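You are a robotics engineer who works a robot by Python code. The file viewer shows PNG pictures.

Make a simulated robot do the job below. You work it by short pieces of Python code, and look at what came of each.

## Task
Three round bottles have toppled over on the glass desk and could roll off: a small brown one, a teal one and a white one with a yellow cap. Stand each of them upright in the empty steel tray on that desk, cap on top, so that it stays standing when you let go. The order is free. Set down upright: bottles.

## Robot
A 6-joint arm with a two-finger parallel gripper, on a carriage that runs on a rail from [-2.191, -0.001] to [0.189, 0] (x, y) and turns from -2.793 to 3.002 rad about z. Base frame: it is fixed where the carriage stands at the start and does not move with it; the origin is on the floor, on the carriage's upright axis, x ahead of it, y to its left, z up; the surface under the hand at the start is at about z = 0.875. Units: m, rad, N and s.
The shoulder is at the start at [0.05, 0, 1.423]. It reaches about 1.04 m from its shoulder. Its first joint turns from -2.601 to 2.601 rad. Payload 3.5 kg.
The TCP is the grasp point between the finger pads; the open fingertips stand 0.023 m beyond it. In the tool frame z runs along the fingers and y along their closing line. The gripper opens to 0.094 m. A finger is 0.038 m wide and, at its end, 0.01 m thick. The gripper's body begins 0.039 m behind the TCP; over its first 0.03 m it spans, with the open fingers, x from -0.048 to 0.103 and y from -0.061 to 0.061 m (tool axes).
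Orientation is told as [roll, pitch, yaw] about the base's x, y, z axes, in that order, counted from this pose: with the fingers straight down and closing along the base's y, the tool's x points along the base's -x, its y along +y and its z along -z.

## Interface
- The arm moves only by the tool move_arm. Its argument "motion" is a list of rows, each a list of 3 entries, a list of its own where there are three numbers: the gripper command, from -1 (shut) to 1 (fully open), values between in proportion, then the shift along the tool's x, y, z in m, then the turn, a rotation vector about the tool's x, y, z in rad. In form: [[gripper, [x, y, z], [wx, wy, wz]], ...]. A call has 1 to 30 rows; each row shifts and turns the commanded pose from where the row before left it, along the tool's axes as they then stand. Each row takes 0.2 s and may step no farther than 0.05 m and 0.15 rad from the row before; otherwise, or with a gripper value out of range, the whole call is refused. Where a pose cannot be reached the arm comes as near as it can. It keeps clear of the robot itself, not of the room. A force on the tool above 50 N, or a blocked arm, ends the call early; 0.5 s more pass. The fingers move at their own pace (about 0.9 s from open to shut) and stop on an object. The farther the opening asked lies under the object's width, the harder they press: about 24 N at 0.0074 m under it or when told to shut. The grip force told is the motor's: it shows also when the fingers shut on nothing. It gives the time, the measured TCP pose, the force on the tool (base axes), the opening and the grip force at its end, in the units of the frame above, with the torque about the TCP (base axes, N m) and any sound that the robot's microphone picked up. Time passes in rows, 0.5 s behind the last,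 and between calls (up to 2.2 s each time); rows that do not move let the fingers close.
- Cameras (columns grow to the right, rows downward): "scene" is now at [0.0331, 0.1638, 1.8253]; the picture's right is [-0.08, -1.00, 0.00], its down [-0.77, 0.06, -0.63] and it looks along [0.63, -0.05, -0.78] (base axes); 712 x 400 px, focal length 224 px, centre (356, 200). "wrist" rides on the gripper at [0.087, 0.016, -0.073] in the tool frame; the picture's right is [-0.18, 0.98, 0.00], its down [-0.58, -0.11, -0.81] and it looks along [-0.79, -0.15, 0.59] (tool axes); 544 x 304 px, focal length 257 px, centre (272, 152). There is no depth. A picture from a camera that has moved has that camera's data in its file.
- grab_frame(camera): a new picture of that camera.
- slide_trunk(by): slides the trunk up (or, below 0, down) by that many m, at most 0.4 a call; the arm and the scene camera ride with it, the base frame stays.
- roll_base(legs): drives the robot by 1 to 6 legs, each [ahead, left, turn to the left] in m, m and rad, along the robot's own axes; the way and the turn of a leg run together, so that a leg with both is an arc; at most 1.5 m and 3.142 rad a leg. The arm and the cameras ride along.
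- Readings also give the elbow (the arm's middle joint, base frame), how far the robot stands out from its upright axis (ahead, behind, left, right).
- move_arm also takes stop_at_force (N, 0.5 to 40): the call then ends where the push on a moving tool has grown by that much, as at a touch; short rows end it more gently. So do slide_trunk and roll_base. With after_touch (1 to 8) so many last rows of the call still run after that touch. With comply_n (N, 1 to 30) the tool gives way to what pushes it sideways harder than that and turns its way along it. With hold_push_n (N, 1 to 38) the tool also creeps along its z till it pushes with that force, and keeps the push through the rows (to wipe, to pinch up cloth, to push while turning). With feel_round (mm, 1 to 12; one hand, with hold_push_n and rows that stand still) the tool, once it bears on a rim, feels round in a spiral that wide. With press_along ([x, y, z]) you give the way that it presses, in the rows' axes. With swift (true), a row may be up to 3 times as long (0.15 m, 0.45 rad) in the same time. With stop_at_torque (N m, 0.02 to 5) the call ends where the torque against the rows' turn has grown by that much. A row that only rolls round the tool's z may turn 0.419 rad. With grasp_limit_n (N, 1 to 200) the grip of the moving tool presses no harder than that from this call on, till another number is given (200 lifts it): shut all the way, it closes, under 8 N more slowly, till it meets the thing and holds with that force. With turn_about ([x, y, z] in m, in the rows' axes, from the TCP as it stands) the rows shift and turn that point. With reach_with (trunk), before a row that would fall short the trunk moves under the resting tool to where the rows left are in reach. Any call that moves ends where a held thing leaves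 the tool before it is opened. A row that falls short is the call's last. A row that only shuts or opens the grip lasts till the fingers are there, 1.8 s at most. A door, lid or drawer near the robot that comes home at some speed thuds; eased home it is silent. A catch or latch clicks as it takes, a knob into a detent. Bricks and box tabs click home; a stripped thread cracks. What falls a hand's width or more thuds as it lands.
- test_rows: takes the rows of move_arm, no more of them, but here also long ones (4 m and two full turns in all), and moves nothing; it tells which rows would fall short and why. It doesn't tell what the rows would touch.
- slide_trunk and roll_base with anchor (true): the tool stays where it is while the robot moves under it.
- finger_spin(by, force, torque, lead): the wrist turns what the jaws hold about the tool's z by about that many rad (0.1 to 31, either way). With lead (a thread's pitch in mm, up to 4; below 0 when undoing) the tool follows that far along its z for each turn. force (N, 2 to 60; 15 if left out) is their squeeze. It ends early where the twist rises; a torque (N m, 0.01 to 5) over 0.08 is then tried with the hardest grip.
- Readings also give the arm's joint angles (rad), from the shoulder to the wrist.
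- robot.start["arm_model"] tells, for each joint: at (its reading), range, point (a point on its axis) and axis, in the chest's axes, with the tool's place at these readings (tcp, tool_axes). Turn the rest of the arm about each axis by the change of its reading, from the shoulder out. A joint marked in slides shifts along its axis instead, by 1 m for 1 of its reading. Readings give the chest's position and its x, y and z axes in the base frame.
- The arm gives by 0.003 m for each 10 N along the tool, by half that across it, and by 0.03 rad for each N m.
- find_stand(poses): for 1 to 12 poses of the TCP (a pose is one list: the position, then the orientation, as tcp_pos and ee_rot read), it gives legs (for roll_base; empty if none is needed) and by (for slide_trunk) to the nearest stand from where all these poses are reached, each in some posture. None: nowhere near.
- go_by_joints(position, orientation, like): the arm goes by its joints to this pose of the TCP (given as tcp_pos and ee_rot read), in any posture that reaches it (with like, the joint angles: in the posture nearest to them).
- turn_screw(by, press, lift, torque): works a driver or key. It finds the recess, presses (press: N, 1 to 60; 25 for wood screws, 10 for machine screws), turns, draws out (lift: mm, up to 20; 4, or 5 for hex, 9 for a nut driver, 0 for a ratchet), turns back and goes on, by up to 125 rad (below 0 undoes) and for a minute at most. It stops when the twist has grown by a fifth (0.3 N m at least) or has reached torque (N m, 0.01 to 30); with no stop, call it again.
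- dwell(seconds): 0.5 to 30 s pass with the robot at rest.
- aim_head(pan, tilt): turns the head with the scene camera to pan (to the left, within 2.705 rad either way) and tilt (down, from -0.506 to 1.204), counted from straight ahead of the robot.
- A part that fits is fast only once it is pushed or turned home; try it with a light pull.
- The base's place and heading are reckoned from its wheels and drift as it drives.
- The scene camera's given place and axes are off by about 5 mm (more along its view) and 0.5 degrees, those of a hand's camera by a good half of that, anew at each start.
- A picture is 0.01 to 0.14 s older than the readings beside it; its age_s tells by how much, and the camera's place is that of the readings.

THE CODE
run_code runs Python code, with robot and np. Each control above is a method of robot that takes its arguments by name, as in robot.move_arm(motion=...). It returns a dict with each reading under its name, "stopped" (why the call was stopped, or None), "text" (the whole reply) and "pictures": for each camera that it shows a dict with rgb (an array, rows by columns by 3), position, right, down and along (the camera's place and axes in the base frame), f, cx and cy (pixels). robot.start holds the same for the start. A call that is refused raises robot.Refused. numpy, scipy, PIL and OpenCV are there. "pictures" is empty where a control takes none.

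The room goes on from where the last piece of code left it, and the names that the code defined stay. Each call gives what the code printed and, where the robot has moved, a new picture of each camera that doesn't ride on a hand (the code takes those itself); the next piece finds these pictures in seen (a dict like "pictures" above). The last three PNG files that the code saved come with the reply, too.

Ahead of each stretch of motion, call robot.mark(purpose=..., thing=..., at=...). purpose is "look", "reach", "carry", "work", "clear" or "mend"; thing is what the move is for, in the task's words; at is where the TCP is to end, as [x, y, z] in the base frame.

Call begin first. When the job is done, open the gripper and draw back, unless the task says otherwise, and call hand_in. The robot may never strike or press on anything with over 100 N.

Request:
begin()

```text
The code runs in /workdir/runs/start0.
time_s: 0.0
tcp_pos: [0.5809, 0.2331, 1.2512]
ee_rot: [0.0, -0.001, 0.002]
wrist_force: [0.4, 0.8, -0.1]
torque: [-0.04, 0.0, 0.06]
opening: 0.094
gripper_force: 0.0
joint angles: [-0.415, 0.0, 0.091, 0.091, 0.0, -1.571, 0.415]
elbow: [0.4904, 0.1943, 1.422]
trunk travel left (down, up): [-0.948, 0.022]
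robot x, y, heading: [0.0021, 0.0006, 0.001]
stands out: [0.63, 2.401, 0.295, 0.218]
chest position: [-0.0, -0.0004, 1.4225]
chest axes: [[1.0, 0.0, 0.0], [0.0, 1.0, 0.0], [0.0, 0.0, 1.0]]
head pan, tilt: [-0.08, 0.89]
at 0 s; pictures: scene
```

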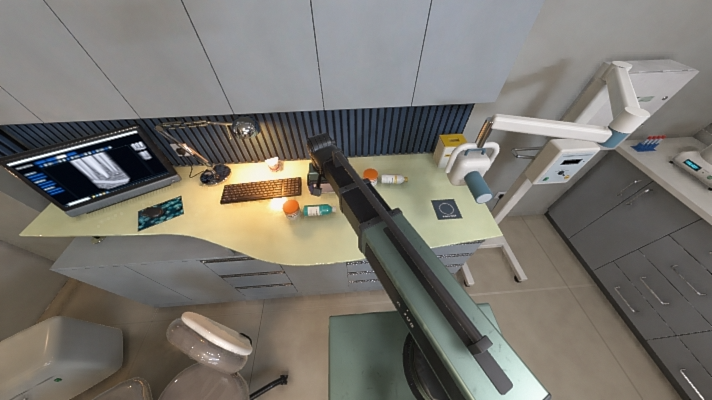

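```python
from PIL import Image
import cv2
print({k:v for k,v in robot.start.items() if k not in('pictures','text')})
def save(p,name,box=None,s=2):
    im=Image.fromarray(p['rgb'])
    if box: im=im.crop(box)
    im=im.resize((int(im.width*s),int(im.height*s)),Image.BICUBIC); im.save(name)
r=robot.grab_frame(camera='scene'); S0=r['pictures']['scene']
r=robot.grab_frame(camera='wrist'); W0=r['pictures']['wrist']
for p in (S0,W0): print({k:v for k,v in p.items() if k!='rgb'})
save(S0,'s.png',(240,120,480,280),5)
save(W0,'w.png',None,2.5)
```

```text
{'stopped': None, 'time_s': 0.0, 'tcp_pos': [0.5809, 0.2331, 1.2512], 'ee_rot': [0.0, -0.001, 0.002], 'wrist_force': [0.4, 0.8, -0.1], 'torque': [-0.04, 0.0, 0.06], 'opening': 0.094, 'gripper_force': 0.0, 'joint angles': [-0.415, 0.0, 0.091, 0.091, 0.0, -1.571, 0.415], 'elbow': [0.4904, 0.1943, 1.422], 'trunk travel left (down, up)': [-0.948, 0.022], 'robot x, y, heading': [0.0021, 0.0006, 0.001], 'stands out': [0.63, 2.401, 0.295, 0.218], 'chest position': [-0.0, -0.0004, 1.4225], 'chest axes': [[1.0, 0.0, 0.0], [0.0, 1.0, 0.0], [0.0, 0.0, 1.0]], 'head pan, tilt': [-0.08, 0.89], 'arm_model': {'at': [-0.41504, 0.0, 0.09023, 0.09023, 0.0, -1.5708, 0.41504], 'range': [[-2.56563, 2.56563], [0.0, 0.0], [0.0, 0.24435], [0.0, 0.24435], [-2.86234, 2.86234], [-2.00713, 2.00713], [-3.00197, 3.00197]], 'point': [[0.05, 0.0, -0.11], [0.05, 0.0, 0.0], [0.3887, 0.1493, 0.0], [0.4895, 0.1937, 0.0], [0.4895, 0.1937, 0.0], [0.581, 0.234, 0.0], [0.581, 0.234, -0.065]], 'axis': [[0.0, 0.0, -1.0], [0.0, 0.0, 0.0], [0.9151, 0.4032, 0.0], [0.9151, 0.4032, 0.0], [0.9151, 0.4032, 0.0], [0.4032, -0.9151, 0.0], [0.0, -0.0001, -1.0]], 'slides': [False, False, True, True, False, False, False], 'tcp': [0.581, 0.234, -0.172], 'tool_axes': [[-1.0, 0.0, 0.0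], [0.0, 1.0, -0.0001], [0.0, -0.0001, -1.0]]}}
{'position': array([0.0331, 0.1638, 1.8253]), 'right': array([-0.08  , -0.9968,  0.    ]), 'down': array([-0.7748,  0.0622, -0.6292]), 'along': array([ 0.6272, -0.0503, -0.7773]), 'f': 223.5, 'cx': 356.0, 'cy': 200.0, 'age_s': 0.024}
{'position': array([0.494 , 0.2502, 1.3242]), 'right': array([0.1834, 0.983 , 0.0011]), 'down': array([ 0.5816, -0.1095,  0.8061]), 'along': array([ 0.7925, -0.1472, -0.5918]), 'f': 257.2, 'cx': 272.0, 'cy': 152.0, 'age_s': 0.055}
at 0 s; pictures: s.png, w.png
```

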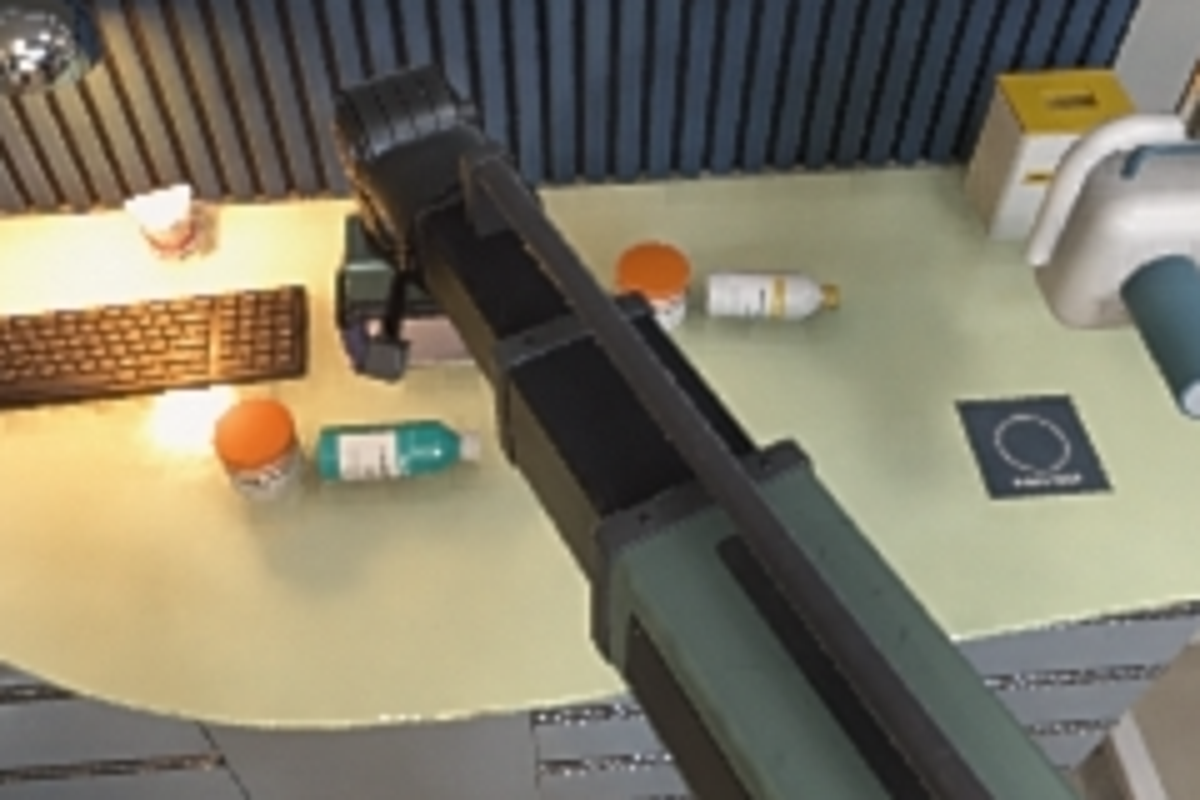

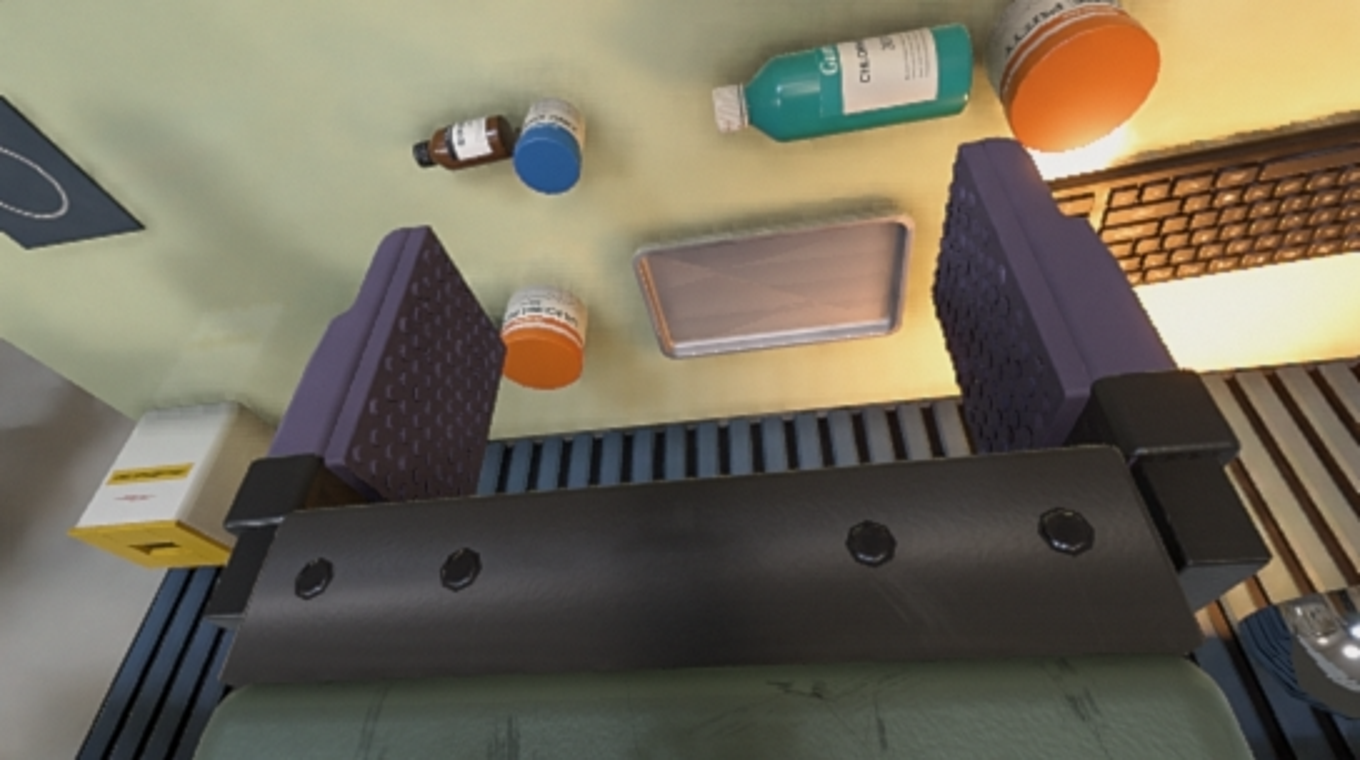

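```python
def ray(p,u,v):
    d=p['along']+p['right']*(u-p['cx'])/p['f']+p['down']*(v-p['cy'])/p['f']
    return d/np.linalg.norm(d)
def onz(p,u,v,z):
    d=ray(p,u,v); return p['position']+d*(z-p['position'][2])/d[2]
def proj(p,X):
    d=np.asarray(X)-p['position']; z=d@p['along']
    return np.stack([p['cx']+p['f']*(d@p['right'])/z,p['cy']+p['f']*(d@p['down'])/z],-1)
def tri(obs):
    A=np.zeros((3,3));b=np.zeros(3)
    for p,u,v in obs:
        d=ray(p,u,v);M=np.eye(3)-np.outer(d,d);A+=M;b+=M@p['position']
    X=np.linalg.solve(A,b)
    return X,[np.round(proj(p,X)-(u,v),1) for p,u,v in obs]
np.set_printoptions(precision=4,suppress=True)
save(W0,'w1.png',(150,20,260,170),8)
save(W0,'w2.png',(270,0,480,80),7)
save(W0,'w3.png',(240,70,380,160),9)
print(robot.test_rows(motion=[[1,[0,0,0.3],[0,0,0]]])['text'])
print(robot.test_rows(motion=[[1,[0,0,0.03],[0,0,0]]]*10)['text'])
```

```text
would fall short: row 1 (row 1: the arm can't take that pose from this posture; short by 0.299 m and 0.0 rad; the last pose is in reach with the trunk moved by -0.3 m; with reach_with the robot looks for a place from which the rows are in reach)
would fall short: row 1, 2, 3, 4, 5, 6, 7, 8, 9, 10 (row 1: the arm can't take that pose from this posture; short by 0.03 m and 0.0 rad; the last pose is in reach with the trunk moved by -0.3 m; with reach_with the robot looks for a place from which the rows are in reach)
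at 0 s; pictures: scene, w1.png, w2.png, w3.png
```

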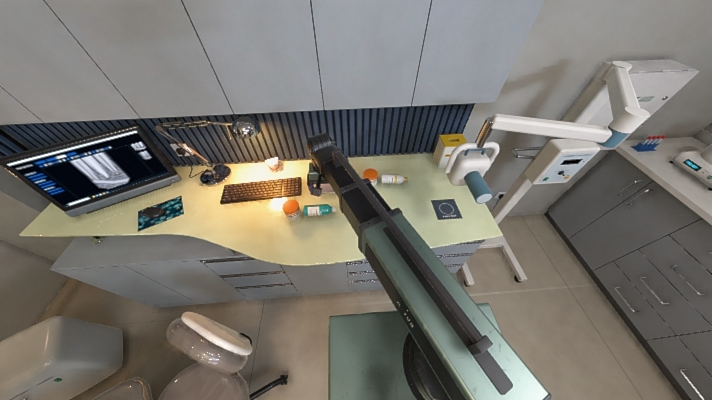

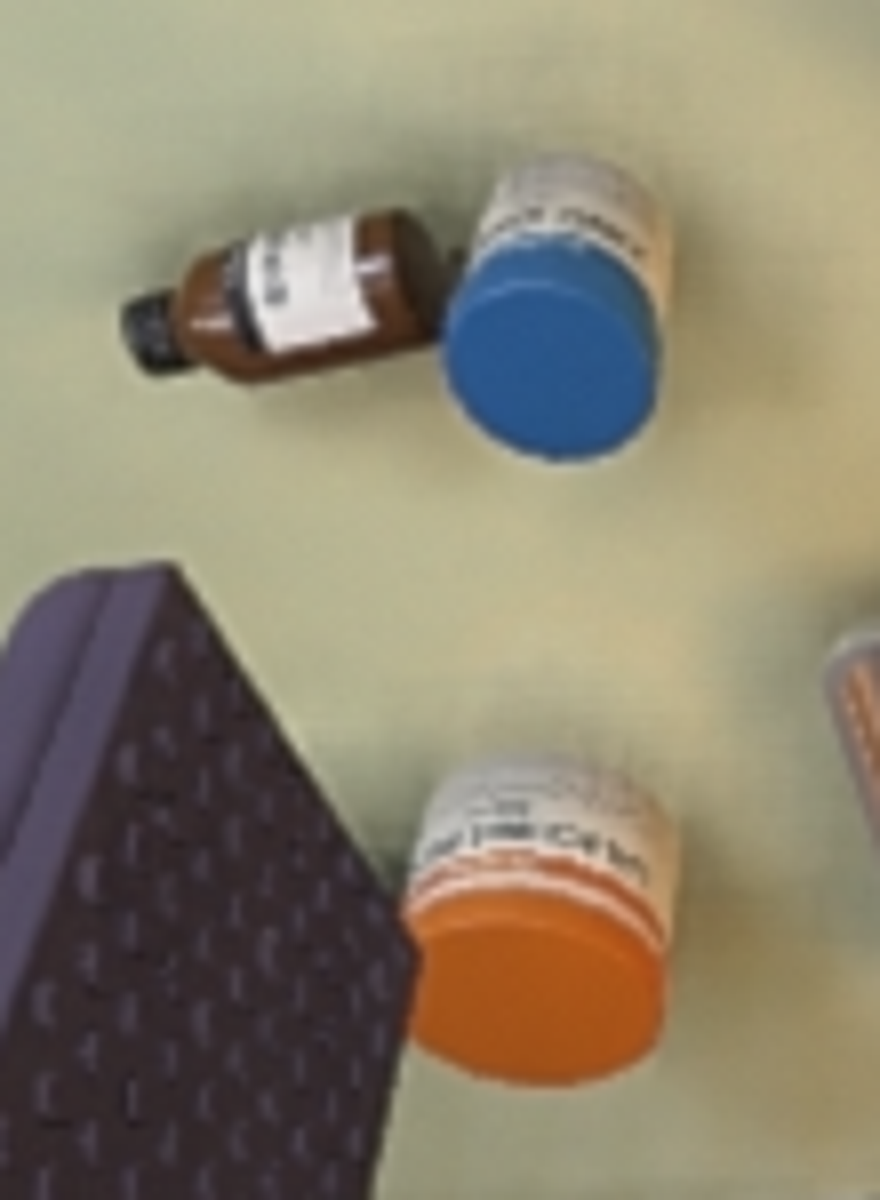

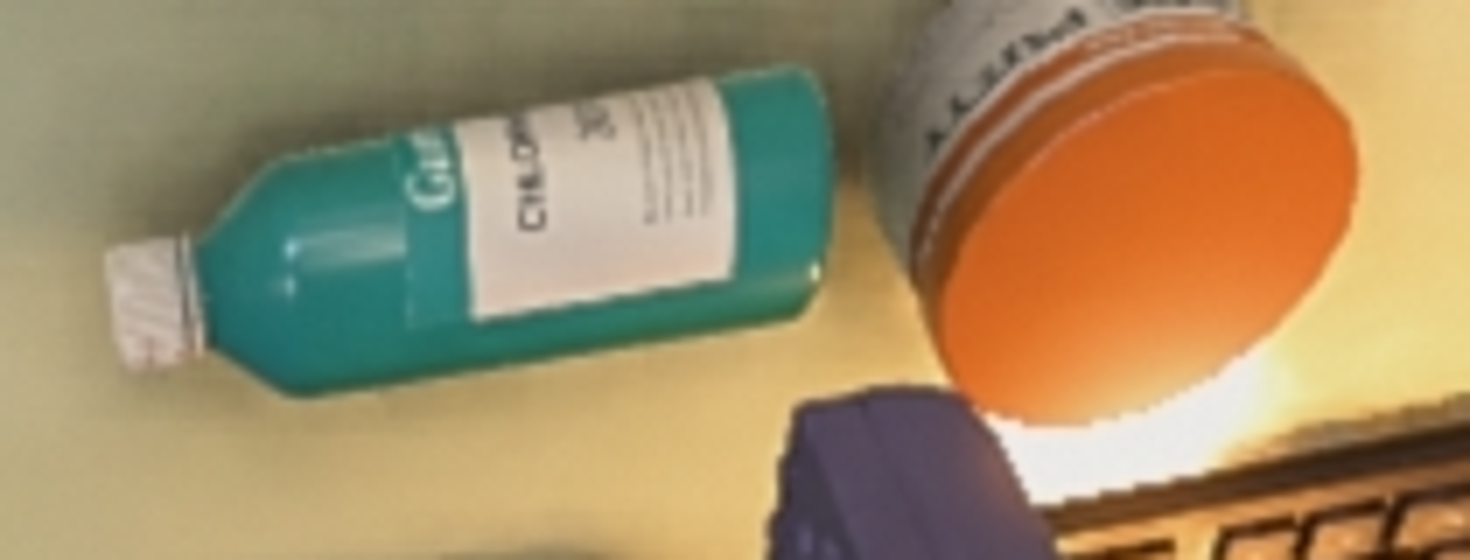

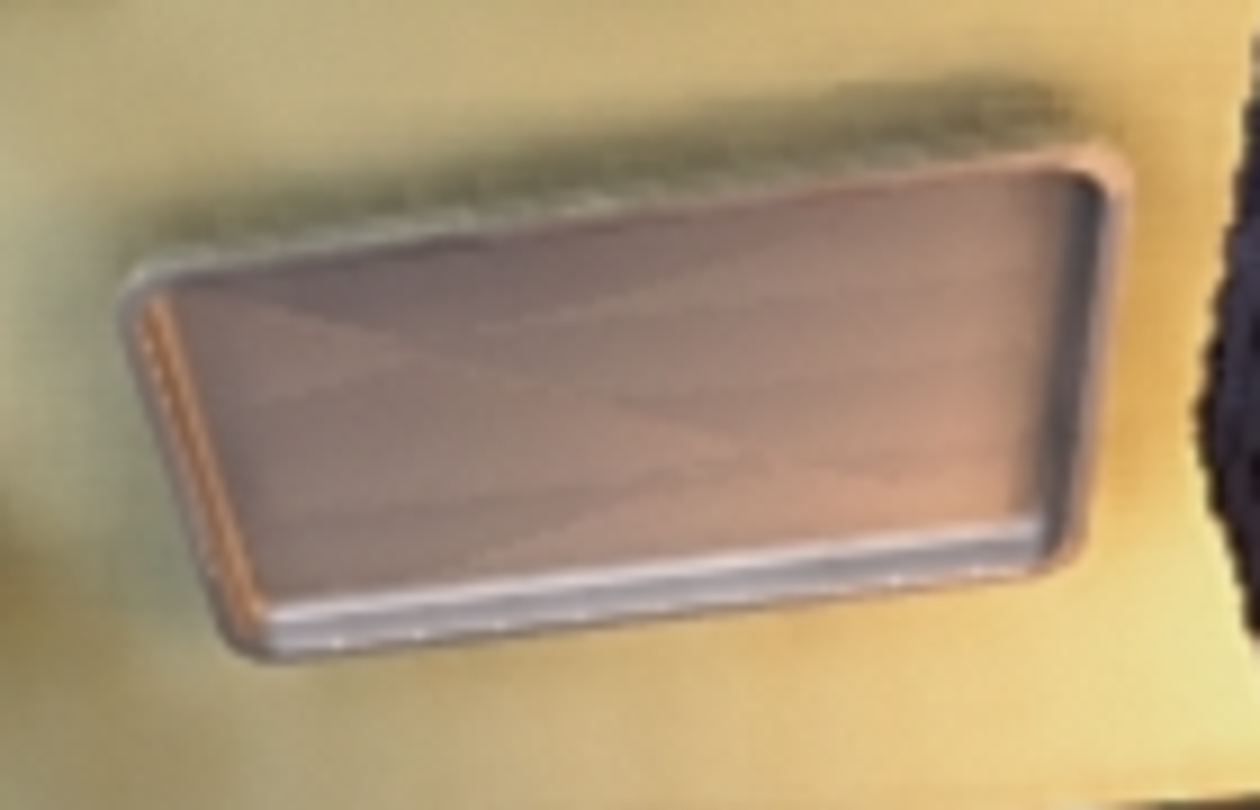

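```python
w1=lambda x,y:(W0,150+x/8,20+y/8)
w2=lambda x,y:(W0,270+x/7,y/7)
w3=lambda x,y:(W0,240+x/9,70+y/9)
s1=lambda x,y:(S0,240+x/5,120+y/5)
print('jar A lid',tri([w2(1150,240),s1(255,430)]))
print('jar C lid',tri([w1(530,1000),s1(653,266)]))
print('teal cap',tri([w2(112,308),s1(480,447)]))
print('teal bottom',tri([w2(815,190),s1(320,455)]))
for n,pts,z in [('teal',[w2(112,308),w2(815,190),w2(290,157),w2(300,398),w2(795,65),w2(800,318),w2(190,235),w2(200,355)],0.903),
 ('brown',[w1(128,338),w1(425,275),w1(215,250),w1(250,383),w1(395,207),w1(430,345)],0.893),
 ('tray rim',[w3(110,270),w3(1140,135),w3(1075,570),w3(235,668)],0.893),
 ('tray floor',[w3(275,603),w3(1035,515),w3(1065,180),w3(180,295)],0.877),
 ('white',[s1(708,296),s1(838,296),s1(720,273),s1(720,318),s1(795,274),s1(795,320)],0.898),
 ('blue lid',[w1(552,370),w1(445,360),w1(660,370)],0.95),
 ('blue base',[w1(570,155)],0.875),
 ('wall',[s1(600,182),s1(900,167),s1(250,203),(W0,280,168)],0.875),
 ('kbd',[s1(305,285),s1(305,375)],0.89),
 ('desk edge',[s1(300,725),s1(600,697),s1(1000,632),s1(1200,602)],0.875),
 ('sharps',[s1(990,238),s1(965,190)],0.875),
 ]:
    print(n); 
    for q in pts: print('   ',onz(*q,z))
for z in (1.3,1.4,1.45,1.5,1.55): print(z,onz(S0,322,110,z),onz(S0,470,103,z))
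for d in (0.002,0.005,0.01,0.02,-0.01): print(robot.test_rows(motion=[[1,[0,0,d],[0,0,0]]])['text'])
save(S0,'s.png',(400,40,680,260),4)
save(S0,'s2.png',(355,160,425,195),16)
save(S0,'s3.png',(130,90,350,240),5)
```

```text
jar A lid (array([0.7003, 0.4203, 0.999 ]), [array([-3.2, -7.3]), array([-0.9, -2. ])])
jar C lid (array([0.9896, 0.0036, 0.8992]), [array([-1.7, -3.3]), array([-0.6, -1.5])])
teal cap (array([0.8433, 0.22  , 0.7427]), [array([-0.1,  0.1]), array([-0.1,  0. ])])
teal bottom (array([0.7278, 0.3813, 0.9175]), [array([-6.1, -5.6]), array([-1.9, -1.8])])
teal
    [0.7468 0.2286 0.903 ]
    [0.7477 0.3974 0.903 ]
    [0.7167 0.275  0.903 ]
    [0.7811 0.2736 0.903 ]
    [0.7168 0.3881 0.903 ]
    [0.7815 0.3992 0.903 ]
    [0.7314 0.2499 0.903 ]
    [0.7638 0.249  0.903 ]
brown
    [ 0.7477 -0.0036  0.893 ]
    [0.7449 0.0731 0.893 ]
    [0.73  0.028 0.893]
    [0.7648 0.0193 0.893 ]
    [0.7275 0.0732 0.893 ]
    [0.7629 0.0668 0.893 ]
tray rim
    [0.8715 0.1356 0.893 ]
    [0.8752 0.381  0.893 ]
    [1.0332 0.3795 0.893 ]
    [1.0333 0.1338 0.893 ]
tray floor
    [1.0243 0.1478 0.877 ]
    [1.0258 0.3709 0.877 ]
    [0.9003 0.3692 0.877 ]
    [0.8972 0.147  0.877 ]
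white
    [ 0.9235 -0.0559  0.898 ]
    [ 0.9115 -0.2055  0.898 ]
    [ 0.9597 -0.0756  0.898 ]
    [ 0.888  -0.0642  0.898 ]
    [ 0.951  -0.1632  0.898 ]
    [ 0.8781 -0.1484  0.898 ]
blue lid
    [0.7378 0.114  0.95  ]
    [0.7313 0.0928 0.95  ]
    [0.742  0.1364 0.95  ]
blue base
    [0.7324 0.1108 0.875 ]
wall
    [1.161  0.0473 0.875 ]
    [ 1.1595 -0.3491  0.875 ]
    [1.156  0.4962 0.875 ]
    [1.186  0.1478 0.875 ]
kbd
    [0.9869 0.4114 0.89  ]
    [0.8471 0.4011 0.89  ]
desk edge
    [0.4506 0.3791 0.875 ]
    [0.4555 0.1119 0.875 ]
    [ 0.4897 -0.2675  0.875 ]
    [ 0.5053 -0.4677  0.875 ]
sharps
    [ 1.0168 -0.4249  0.875 ]
    [ 1.1077 -0.4208  0.875 ]
1.3 [0.987  0.2403 1.3   ] [ 0.9943 -0.4464  1.3   ]
1.4 [0.8054 0.2257 1.4   ] [ 0.8113 -0.3302  1.4   ]
1.45 [0.7146 0.2184 1.45  ] [ 0.7198 -0.2722  1.45  ]
1.5 [0.6238 0.2112 1.5   ] [ 0.6284 -0.2141  1.5   ]
1.55 [0.533  0.2039 1.55  ] [ 0.5369 -0.156   1.55  ]
every row is in reach
would fall short: row 1 (row 1: the arm can't take that pose from this posture; short by 0.005 m and 0.0 rad; no clear posture reaches the last pose from here; with reach_with the robot looks for a place from which the rows are in reach)
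would fall short: row 1 (row 1: the arm can't take that pose from this posture; short by 0.01 m and 0.0 rad; no clear posture reaches the last pose from here; with reach_with the robot looks for a place from which the rows are in reach)
would fall short: row 1 (row 1: the arm can't take that pose from this posture; short by 0.02 m and 0.0 rad; no clear posture reaches the last pose from here; with reach_with the robot looks for a place from which the rows are in reach)
would fall short: row 1 (row 1: the arm can't take that pose from this posture; short by 0.01 m and 0.0 rad; no clear posture reaches the last pose from here; with reach_with the robot looks for a place from which the rows are in reach)
at 0 s; pictures: scene, s.png, s2.png, s3.png
```

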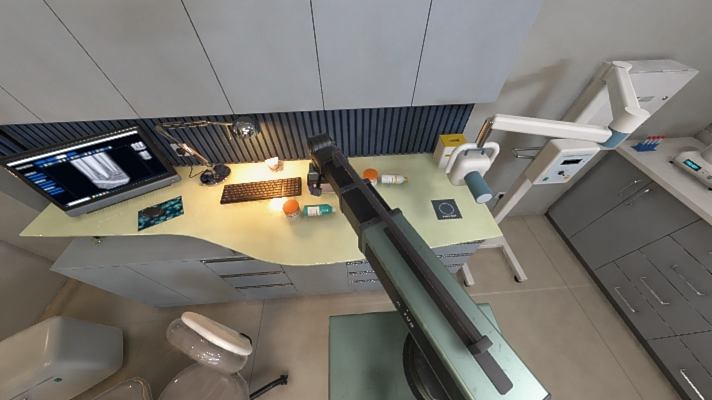

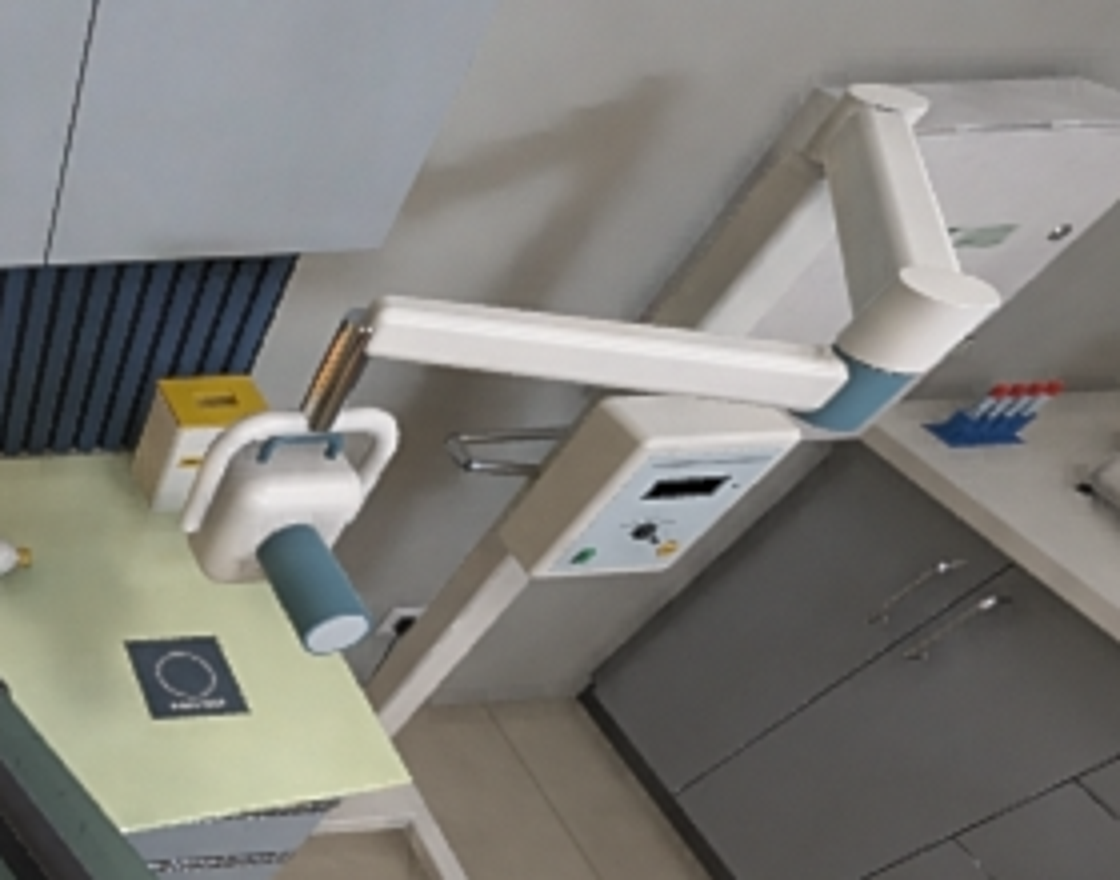

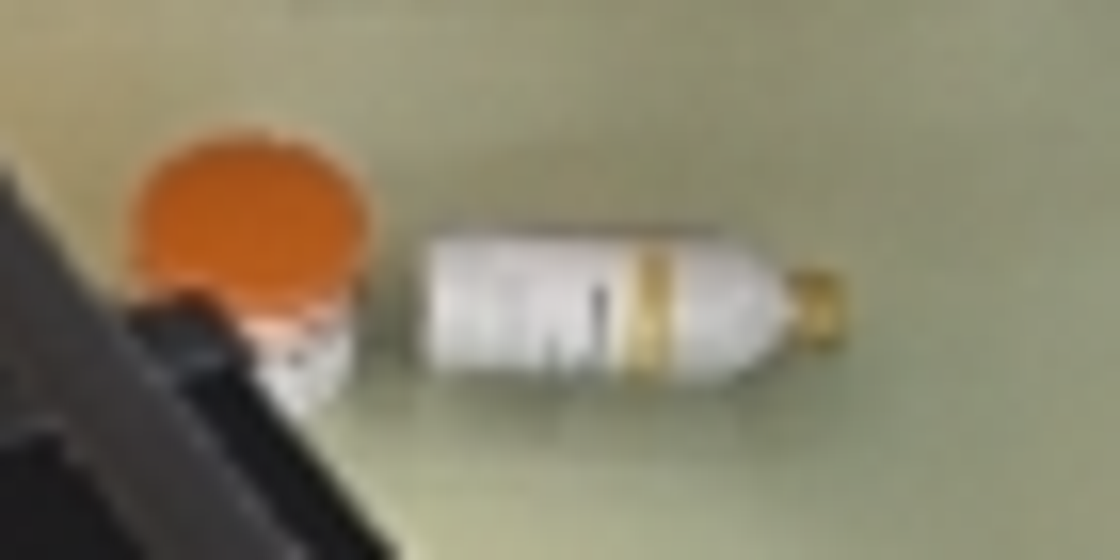

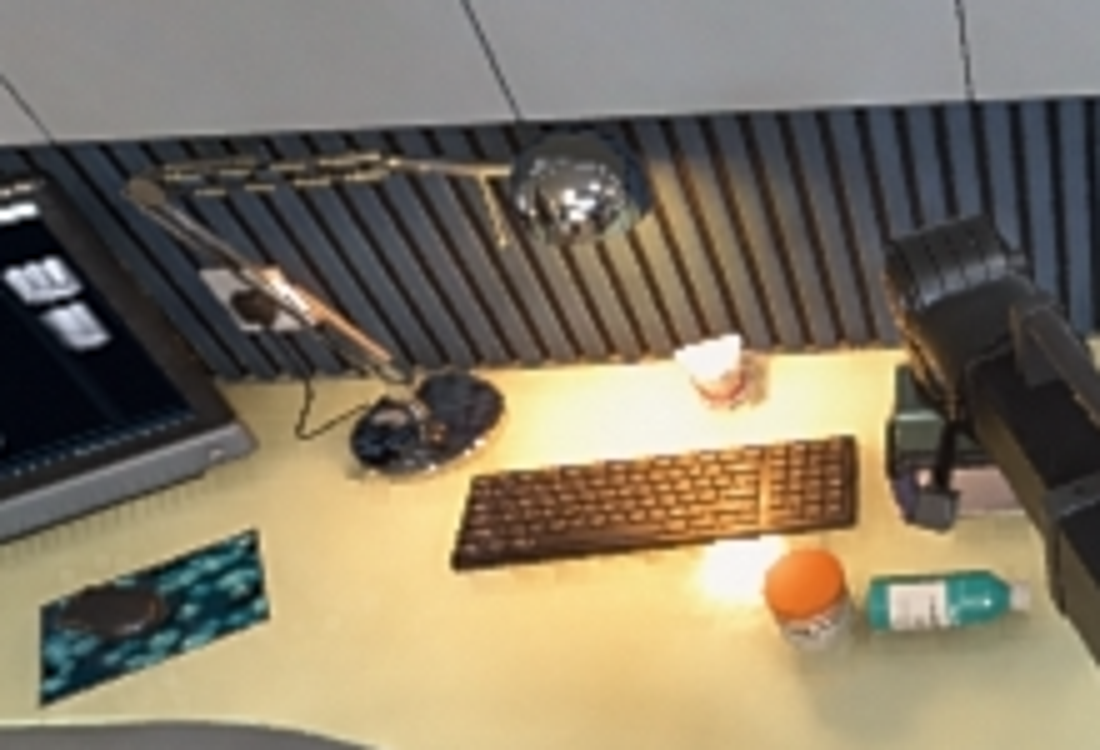

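```python
from scipy.spatial.transform import Rotation as Rot
def show(r):
    print({k:r[k] for k in ('stopped','time_s','tcp_pos','ee_rot','wrist_force','torque','opening','gripper_force','joint angles','chest position') if k in r})
    extra={k:v for k,v in r.items() if k not in robot.start}
    if extra: print(extra)
def pics():
    return robot.grab_frame(camera='scene')['pictures']['scene'],robot.grab_frame(camera='wrist')['pictures']['wrist']
robot.mark(purpose='reach',thing='teal bottle',at=[0.748,0.317,0.911])
r=robot.slide_trunk(by=-0.25); show(r)
S1,W1=pics()
save(S1,'s.png',None,2); save(W1,'w.png',None,2.5)
```

```text
{'stopped': None, 'time_s': 3.1, 'tcp_pos': [0.5808, 0.2331, 1.0002], 'ee_rot': [0.0, -0.001, 0.002], 'wrist_force': [-0.1, 0.7, -0.1], 'torque': [0.0, -0.01, -0.02], 'opening': 0.094, 'gripper_force': 0.0, 'joint angles': [-0.415, 0.0, 0.091, 0.091, 0.0, -1.571, 0.415], 'chest position': [0.0003, 0.0001, 1.1722]}
at 3 s; pictures: scene, s.png, w.png
```

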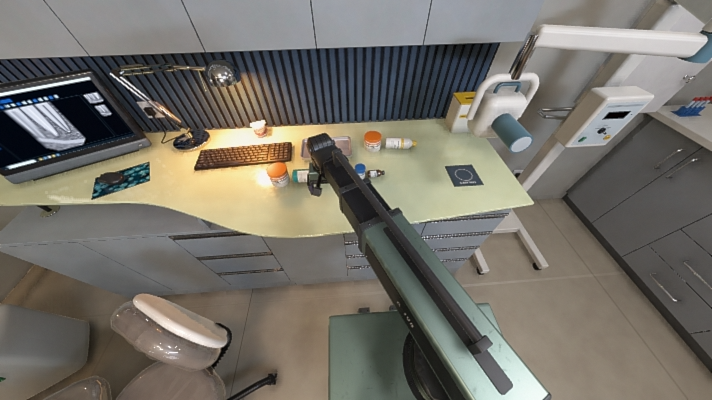

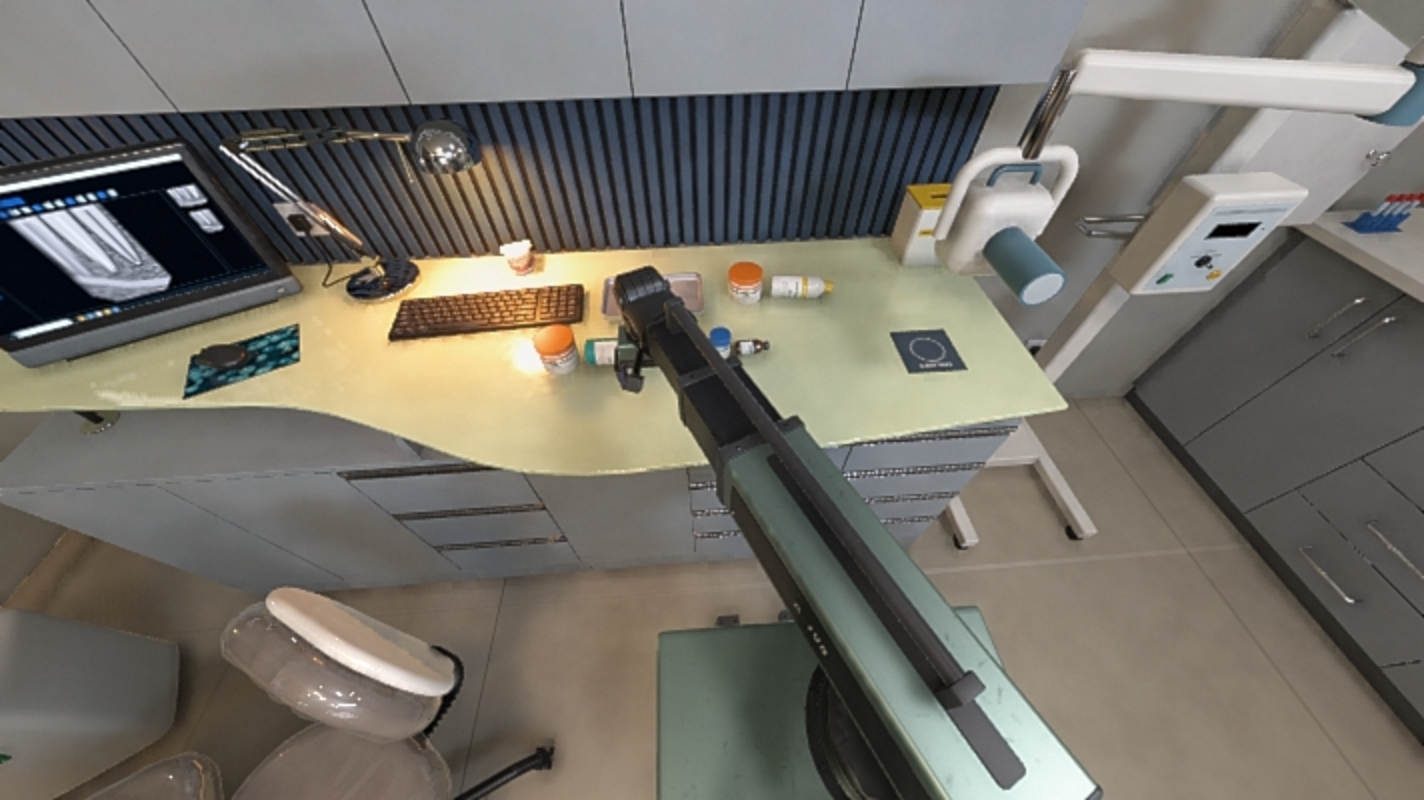

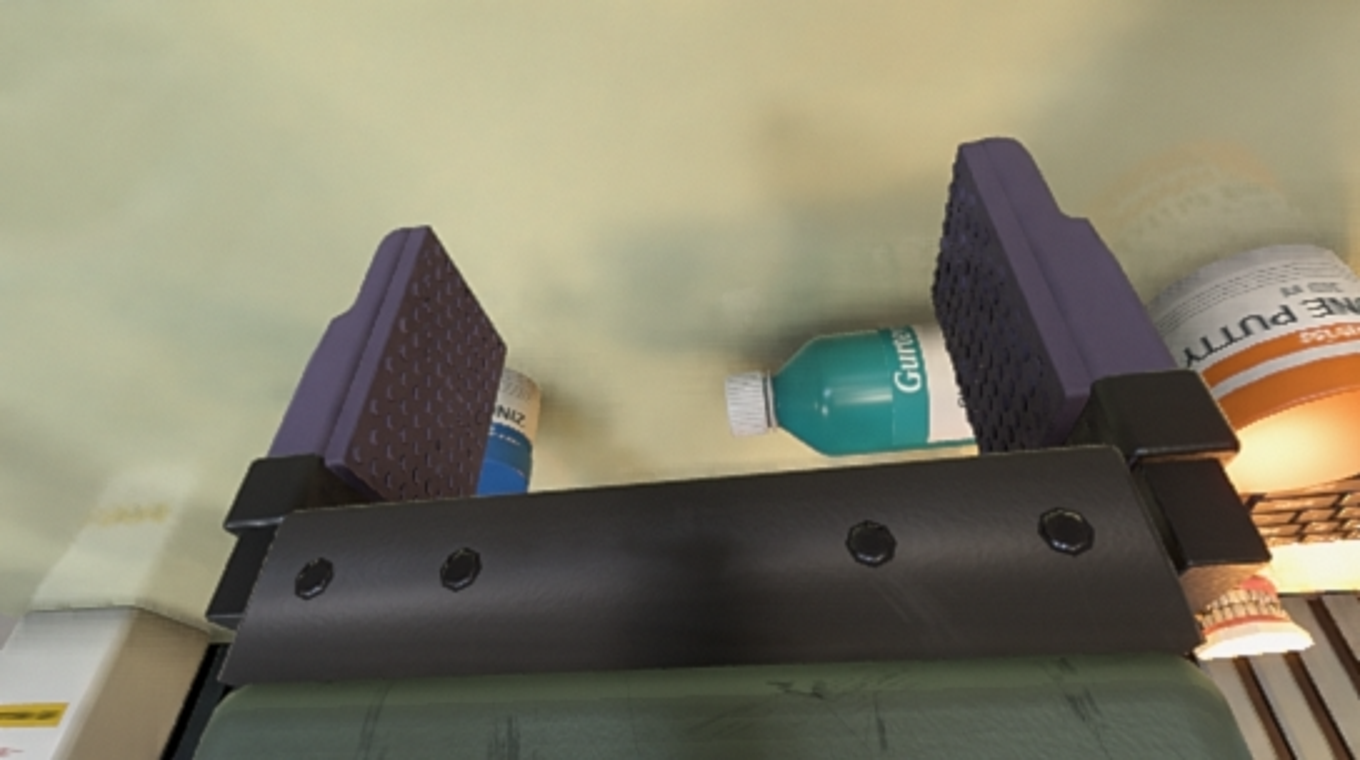

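```python
a1=lambda x,y:(W1,x/2.5,y/2.5); b1=lambda x,y:(S1,x/2,y/2); sx=lambda x,y:(S0,400+x/4,40+y/4)
print('teal cap top',tri([w2(114,308),a1(729,406)]))
print('teal neck',tri([w2(195,295),a1(773,400)]))
def cyl(edges,x0):
    # edges: silhouette pixels of a horizontal cylinder; params x,z,slope,r at y0
    from scipy.optimize import least_squares
    def f(q):
        P=np.array([q[0],x0[4],q[1]]);a=np.array([q[2],1,0]);a/=np.linalg.norm(a);o=[]
        for p,u,v in edges:
            n=np.cross(ray(p,u,v),a);n/=np.linalg.norm(n);o.append(abs((P-p['position'])@n)-q[3])
        return o
    s=least_squares(f,x0[:4]);return s.x,s.fun
print(cyl([w2(290,157),w2(300,398),w2(795,65),w2(800,318),a1(825,335),a1(930,323),a1(835,456),a1(970,444)],[0.748,0.903,0,0.0275,0.32]))
print('xray cone',tri([sx(337,634),b1(1043,288)]))
print('xray yoke left',tri([sx(190,528),b1(940,236)]))
print('xray bottom',tri([sx(215,580),b1(955,272)]))
print('xray top',tri([sx(315,425),b1(1030,155)]))
print('cab',tri([(S0,324,110),b1(633,97)]),tri([sx(46,264),b1(846,90)]))
print('lamp',tri([(S0,130+580/5,90+187/5),b1(443,147)]))
print('jarA',tri([s1(255,430),b1(553,338)]),'jarC',tri([s1(653,266),b1(745,271)]))
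print('mat',tri([s1(991,499),b1(906,374)]),tri([s1(1112,490),b1(968,370)]))
print('mat wrist',onz(W0,145/2.5,229/2.5,0.875),onz(W0,27/2.5,248/2.5,0.875),'scene',onz(*s1(955,401),0.875),onz(*s1(1068,395),0.875))
print('teal scene',onz(*s1(480,447),0.903),onz(*s1(320,455),0.903))

R0=np.diag([-1.,1,-1]); LT=0.172
def Rof(e): return Rot.from_euler('xyz',e).as_matrix()@R0
def eof(R): return Rot.from_matrix(R@R0.T).as_euler('xyz')
def Rx(a):return Rot.from_rotvec([a,0,0]).as_matrix()
def Ry(a):return Rot.from_rotvec([0,a,0]).as_matrix()
def Rz(a):return Rot.from_rotvec([0,0,a]).as_matrix()
SH=np.array([0.05,0,0])
def fk(q,h):
    # q: arm heading, wrist radius, roll, pitch, spin
    A=Rz(q[0]); w=SH+A@[q[1],0,0]+[0,0,h]
    R=A@Rx(q[2])@Ry(-(q[3]+np.pi/2))@Rz(-q[4])@R0
    return w+LT*R[:,2],R
def ik(p,R):
    w=np.asarray(p)-LT*R[:,2]; d=w-SH; th=np.arctan2(d[1],d[0]); M=Rz(-th)@R; z=M[:,2]
    q6=-np.arccos(z[0]); q5=np.arctan2(z[1],-z[2])
    N=(Rx(q5)@Ry(-(q6+np.pi/2))).T@M@R0.T
    return np.array([th,np.hypot(d[0],d[1]),q5,q6,-np.arctan2(N[1,0],N[0,0])]),w[2]
print(ik(r['tcp_pos'],Rof(r['ee_rot'])))
def Rgrasp(a,yaw=0,lean=0):
    z=np.array([0,np.sin(a),-np.cos(a)]);x=np.array([0,-np.cos(a),-np.sin(a)])
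    return Rz(yaw)@Ry(-lean)@np.stack([x,np.cross(z,x),z],1)
def Rplace(a,psi):
    z=np.array([np.cos(a),0,-np.sin(a)]);x=np.array([np.sin(a),0,np.cos(a)])
    return Rz(psi)@np.stack([x,np.cross(z,x),z],1)
def torows(poses,g):
    rows=[]
    for i in range(1,len(poses)):
        p0,Ra=poses[i-1];p1,Rb=poses[i]
        rows.append([float(g[i-1] if hasattr(g,'__len__') else g),(Ra.T@(p1-p0)).tolist(),Rot.from_matrix(Ra.T@Rb).as_rotvec().tolist()])
    return rows
def ease(n):
    v=np.minimum(1,np.minimum(np.arange(n)+0.7,np.arange(n)[::-1]+0.5)/2.5); return np.r_[0,np.cumsum(v)]/v.sum()
def path(fun,g,ds=0.04,dr=0.13):
    for n in range(2,31):
        rows=torows([fun(s) for s in ease(n)],g)
        if max(np.linalg.norm(x[1]) for x in rows)<=ds and max(np.linalg.norm(x[2]) for x in rows)<=dr: return rows
    raise Exception('too long')
def cur(r): return np.array(r['tcp_pos']),Rof(r['ee_rot'])
def jpath(r,p,R,g,**k):
    qa,h=ik(*cur(r)); qb,_=ik(p,R)
    return path(lambda s:fk(qa+(qb-qa)*s,h),g,**k)
gof=lambda w:2*w/0.094-1
D=np.radians
print(ik([0.748,0.317,0.911],Rgrasp(D(15))), ik([0.965,0.325,0.957],Rplace(D(15),D(-5))))
rows=jpath(r,[0.748,0.317,0.911],Rgrasp(D(15)),1);print(len(rows),robot.test_rows(motion=rows)['text'])
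```

```text
teal cap top (array([0.7462, 0.2281, 0.9039]), [array([-0.6,  0. ]), array([ 0.9, -0. ])])
teal neck (array([0.7477, 0.2487, 0.902 ]), [array([-0.5,  0.1]), array([ 0.7, -0. ])])
(array([0.7482, 0.9024, 0.0023, 0.0278]), array([-0.0003, -0.0003, -0.0002, -0.0002,  0.0003,  0.0002,  0.0002,
        0.0002]))
xray cone (array([ 0.5323, -0.3645,  1.1684]), [array([-0.3, -0.2]), array([0.4, 0.2])])
xray yoke left (array([ 0.6917, -0.2782,  1.161 ]), [array([-0.4, -0.1]), array([0.5, 0.1])])
xray bottom (array([ 0.6622, -0.3139,  1.1081]), [array([-0.2, -0.1]), array([0.3, 0.1])])
xray top (array([ 0.6934, -0.3624,  1.288 ]), [array([0.1, 0. ]), array([-0.1, -0. ])])
cab (array([1.0331, 0.2351, 1.2742]), [array([-0.1,  0. ]), array([ 0.1, -0. ])]) (array([ 1.0347, -0.1823,  1.2753]), [array([-0.3, -0. ]), array([0.4, 0. ])])
lamp (array([1.0482, 0.6304, 1.1914]), [array([-0.4,  0.1]), array([ 0.5, -0.1])])
jarA (array([0.7313, 0.4328, 0.944 ]), [array([-0.3,  0.1]), array([ 0.3, -0.1])]) jarC (array([0.9399, 0.0097, 0.9352]), [array([-0.3, -0. ]), array([0.4, 0. ])])
mat (array([ 0.6534, -0.3141,  0.8518]), [array([-0.7, -0.3]), array([0.8, 0.3])]) (array([ 0.6414, -0.4367,  0.869 ]), [array([0., 0.]), array([-0., -0.])])
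mat wrist [ 0.7831 -0.2894  0.875 ] [ 0.7824 -0.415   0.875 ] scene [ 0.7657 -0.3062  0.875 ] [ 0.7641 -0.4324  0.875 ]
teal scene [0.7236 0.2114 0.903 ] [0.7265 0.3745 0.903 ]
(array([ 0.4139,  0.5796, -0.0004, -1.5699,  0.4119]), np.float64(1.1721999140000072))
(array([ 0.3722,  0.7493,  0.2446, -1.4765, -1.2102]), np.float64(1.0771392421217199)) (array([ 0.4253,  0.8228, -1.0707, -0.5702, -2.0019]), np.float64(1.0015168757576336))
15 every row is in reach
at 3 s; pictures: scene
```

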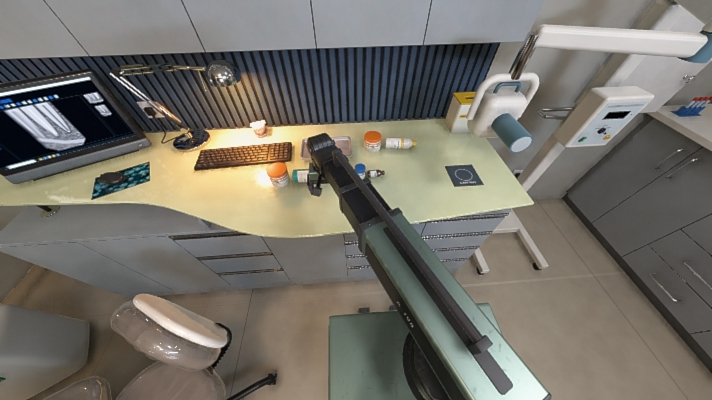

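```python
r=robot.move_arm(motion=rows); show(r)
S2,W2=pics()
save(S2,'s.png',(250,90,430,210),7); save(W2,'w.png',None,2.5)
```

```text
{'stopped': None, 'time_s': 6.6, 'tcp_pos': [0.748, 0.3173, 1.0064], 'ee_rot': [0.0, -0.261, 1.575], 'wrist_force': [-0.7, -0.4, 0.5], 'torque': [0.01, 0.0, -0.01], 'opening': 0.094, 'gripper_force': 0.0, 'joint angles': [-0.372, 0.0, 0.175, 0.175, 0.246, -1.478, -1.213], 'chest position': [0.0002, 0.0001, 1.1718]}
{"joints allow a turn about the tool's z of": [4.189, -1.745]}
at 7 s; pictures: scene, s.png, w.png
```

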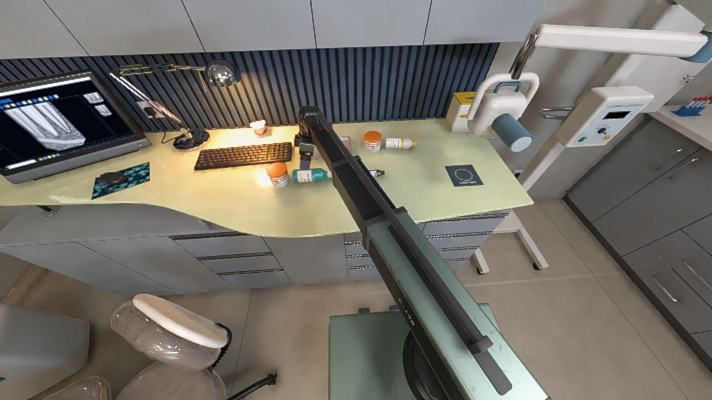

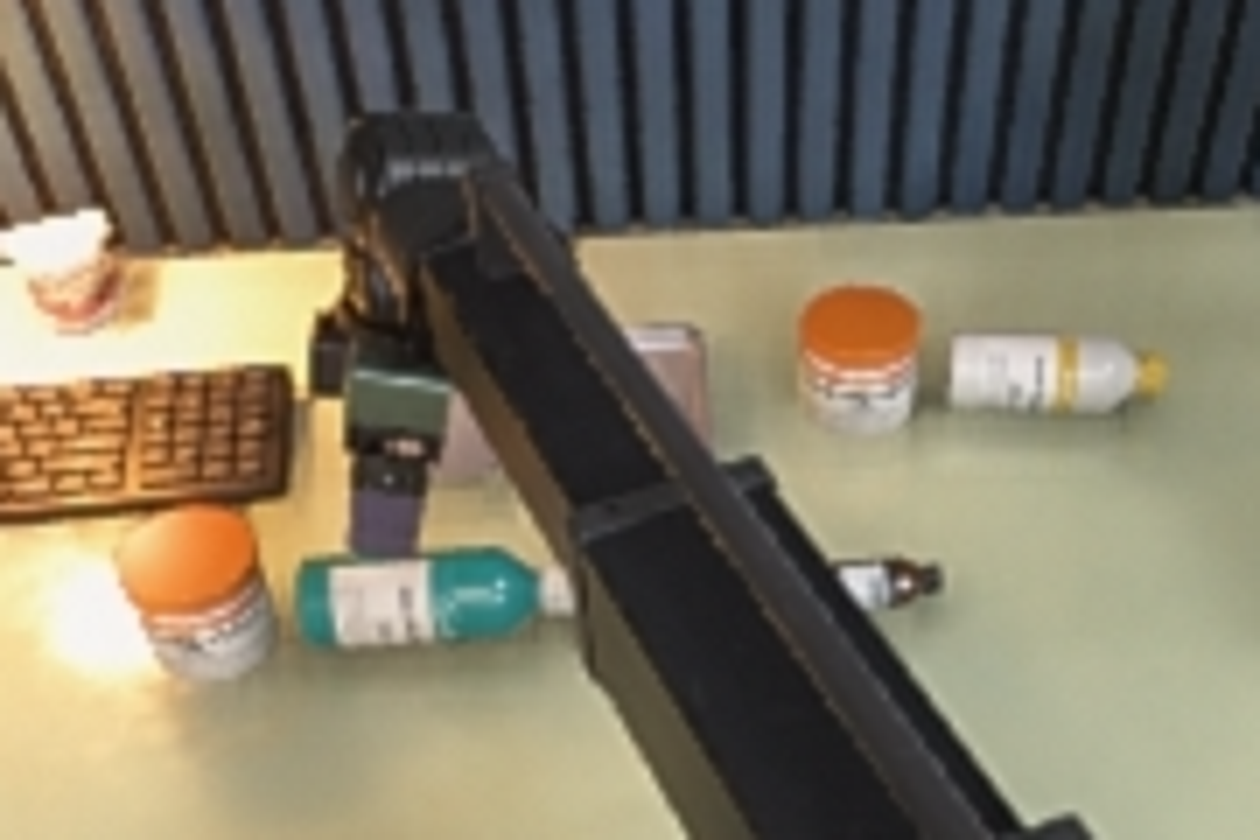

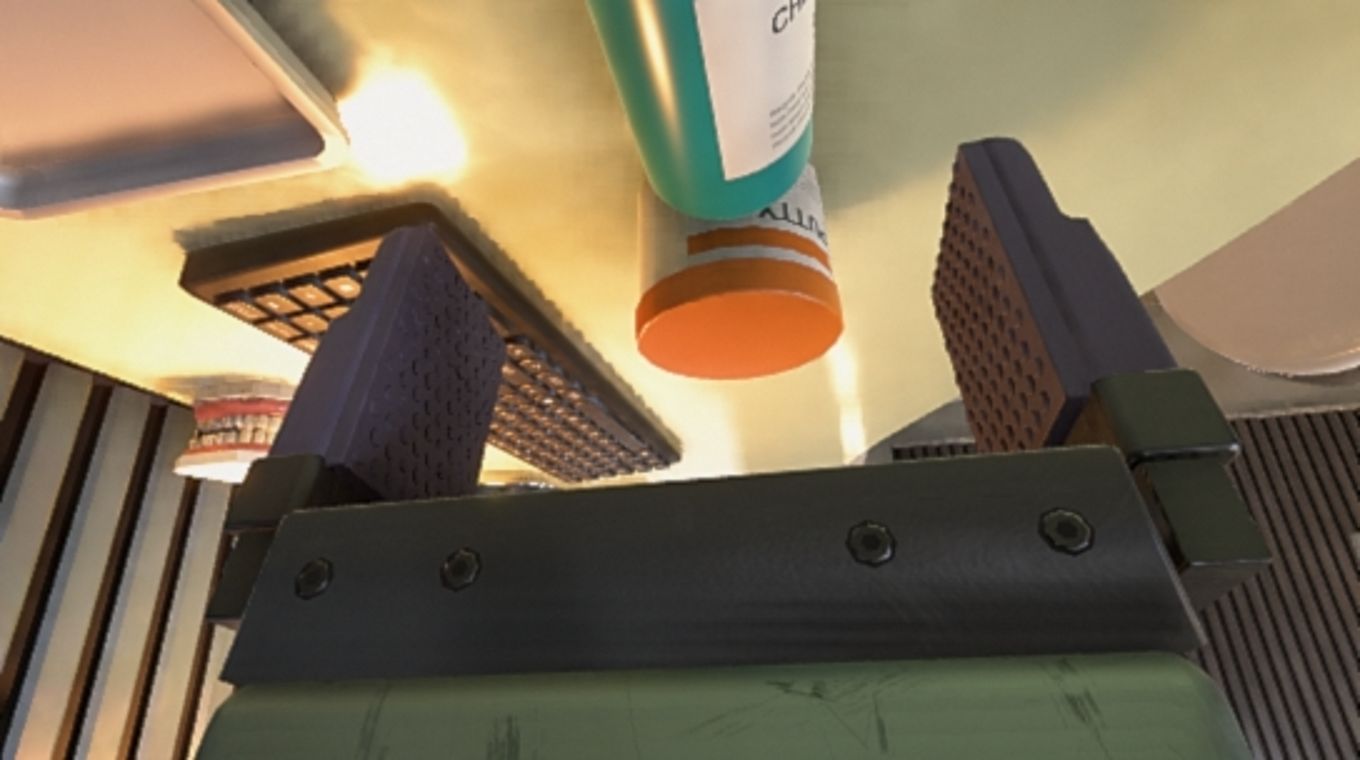

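```python
a2=lambda x,y:(W2,x/2.5,y/2.5)
print(cyl([w2(290,157),w2(300,398),w2(795,65),w2(800,318),a1(825,335),a1(930,323),a1(835,456),a1(970,444),a2(587,3),a2(644,168),a2(816,3),a2(812,140)],[0.748,0.903,0,0.0275,0.32]))
print('bottom top edge',onz(*a2(728,220),0.930))
print('jar A lid',tri([a2(738,336),w2(1150,240)]))
print('tray corner',tri([a2(355,162),w3(1140,135)]))
print('tray corner z',[onz(*a2(355,162),z) for z in (0.89,0.895,0.9)])
```

```text
(array([0.7407, 0.9096, 0.0024, 0.0272]), array([-0.0031,  0.0026, -0.0029,  0.0027,  0.0016,  0.0016, -0.0018,
       -0.0018, -0.0011, -0.0013,  0.0018,  0.0016]))
bottom top edge [0.7414 0.3923 0.93  ]
jar A lid (array([0.7464, 0.4565, 0.9437]), [array([-1.2,  1.4]), array([-0.3, -1.2])])
tray corner (array([0.876 , 0.3816, 0.8898]), [array([-1.2,  1.1]), array([-0.1, -0.7])])
tray corner z [array([0.8739, 0.3804, 0.89  ]), array([0.8696, 0.3754, 0.895 ]), array([0.8653, 0.3704, 0.9   ])]
at 7 s; pictures: none, as the robot has not moved
```

```python
p,R=cur(r)
for t,uv in [((0.019,-0.047,0.023),(428,227)),((-0.019,-0.047,0.023),(506,347)),((0.019,0.047,0.023),(960,146)),((-0.019,0.047,0.023),(932,292))]:
    c=R.T@(W2['position']-p);d=R.T@ray(*a2(*uv))
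    print(proj(W2,p+R@t)*2.5,uv,c+d*(0.023-c[2])/d[2])
from scipy.optimize import least_squares
def cyl2(edges,x0,y0,desk=0.875):
    def f(q):
        P=np.array([q[0],y0,desk+q[2]]);a=np.array([q[1],1,0]);a/=np.linalg.norm(a);o=[]
        for p,u,v in edges:
            n=np.cross(ray(p,u,v),a);n/=np.linalg.norm(n);o.append(abs((P-p['position'])@n)-q[2])
        return o
    s=least_squares(f,x0);return s.x,s.fun
print(cyl2([a2(587,3),a2(644,168),a2(816,3),a2(812,140)],[0.748,0,0.0275],0.32))
```

```text
[416.0845 211.1897] (428, 227) [ 0.0151 -0.0467  0.023 ]
[498.5954 338.5186] (506, 347) [-0.0223 -0.0466  0.023 ]
[935.6379 126.5296] (960, 146) [0.0144 0.0516 0.023 ]
[912.5615 285.3762] (932, 292) [-0.0219  0.0513  0.023 ]
(array([0.7395, 0.0022, 0.0286]), array([ 0.0001, -0.0001,  0.0001, -0.0001]))
at 7 s; pictures: none, as the robot has not moved
```

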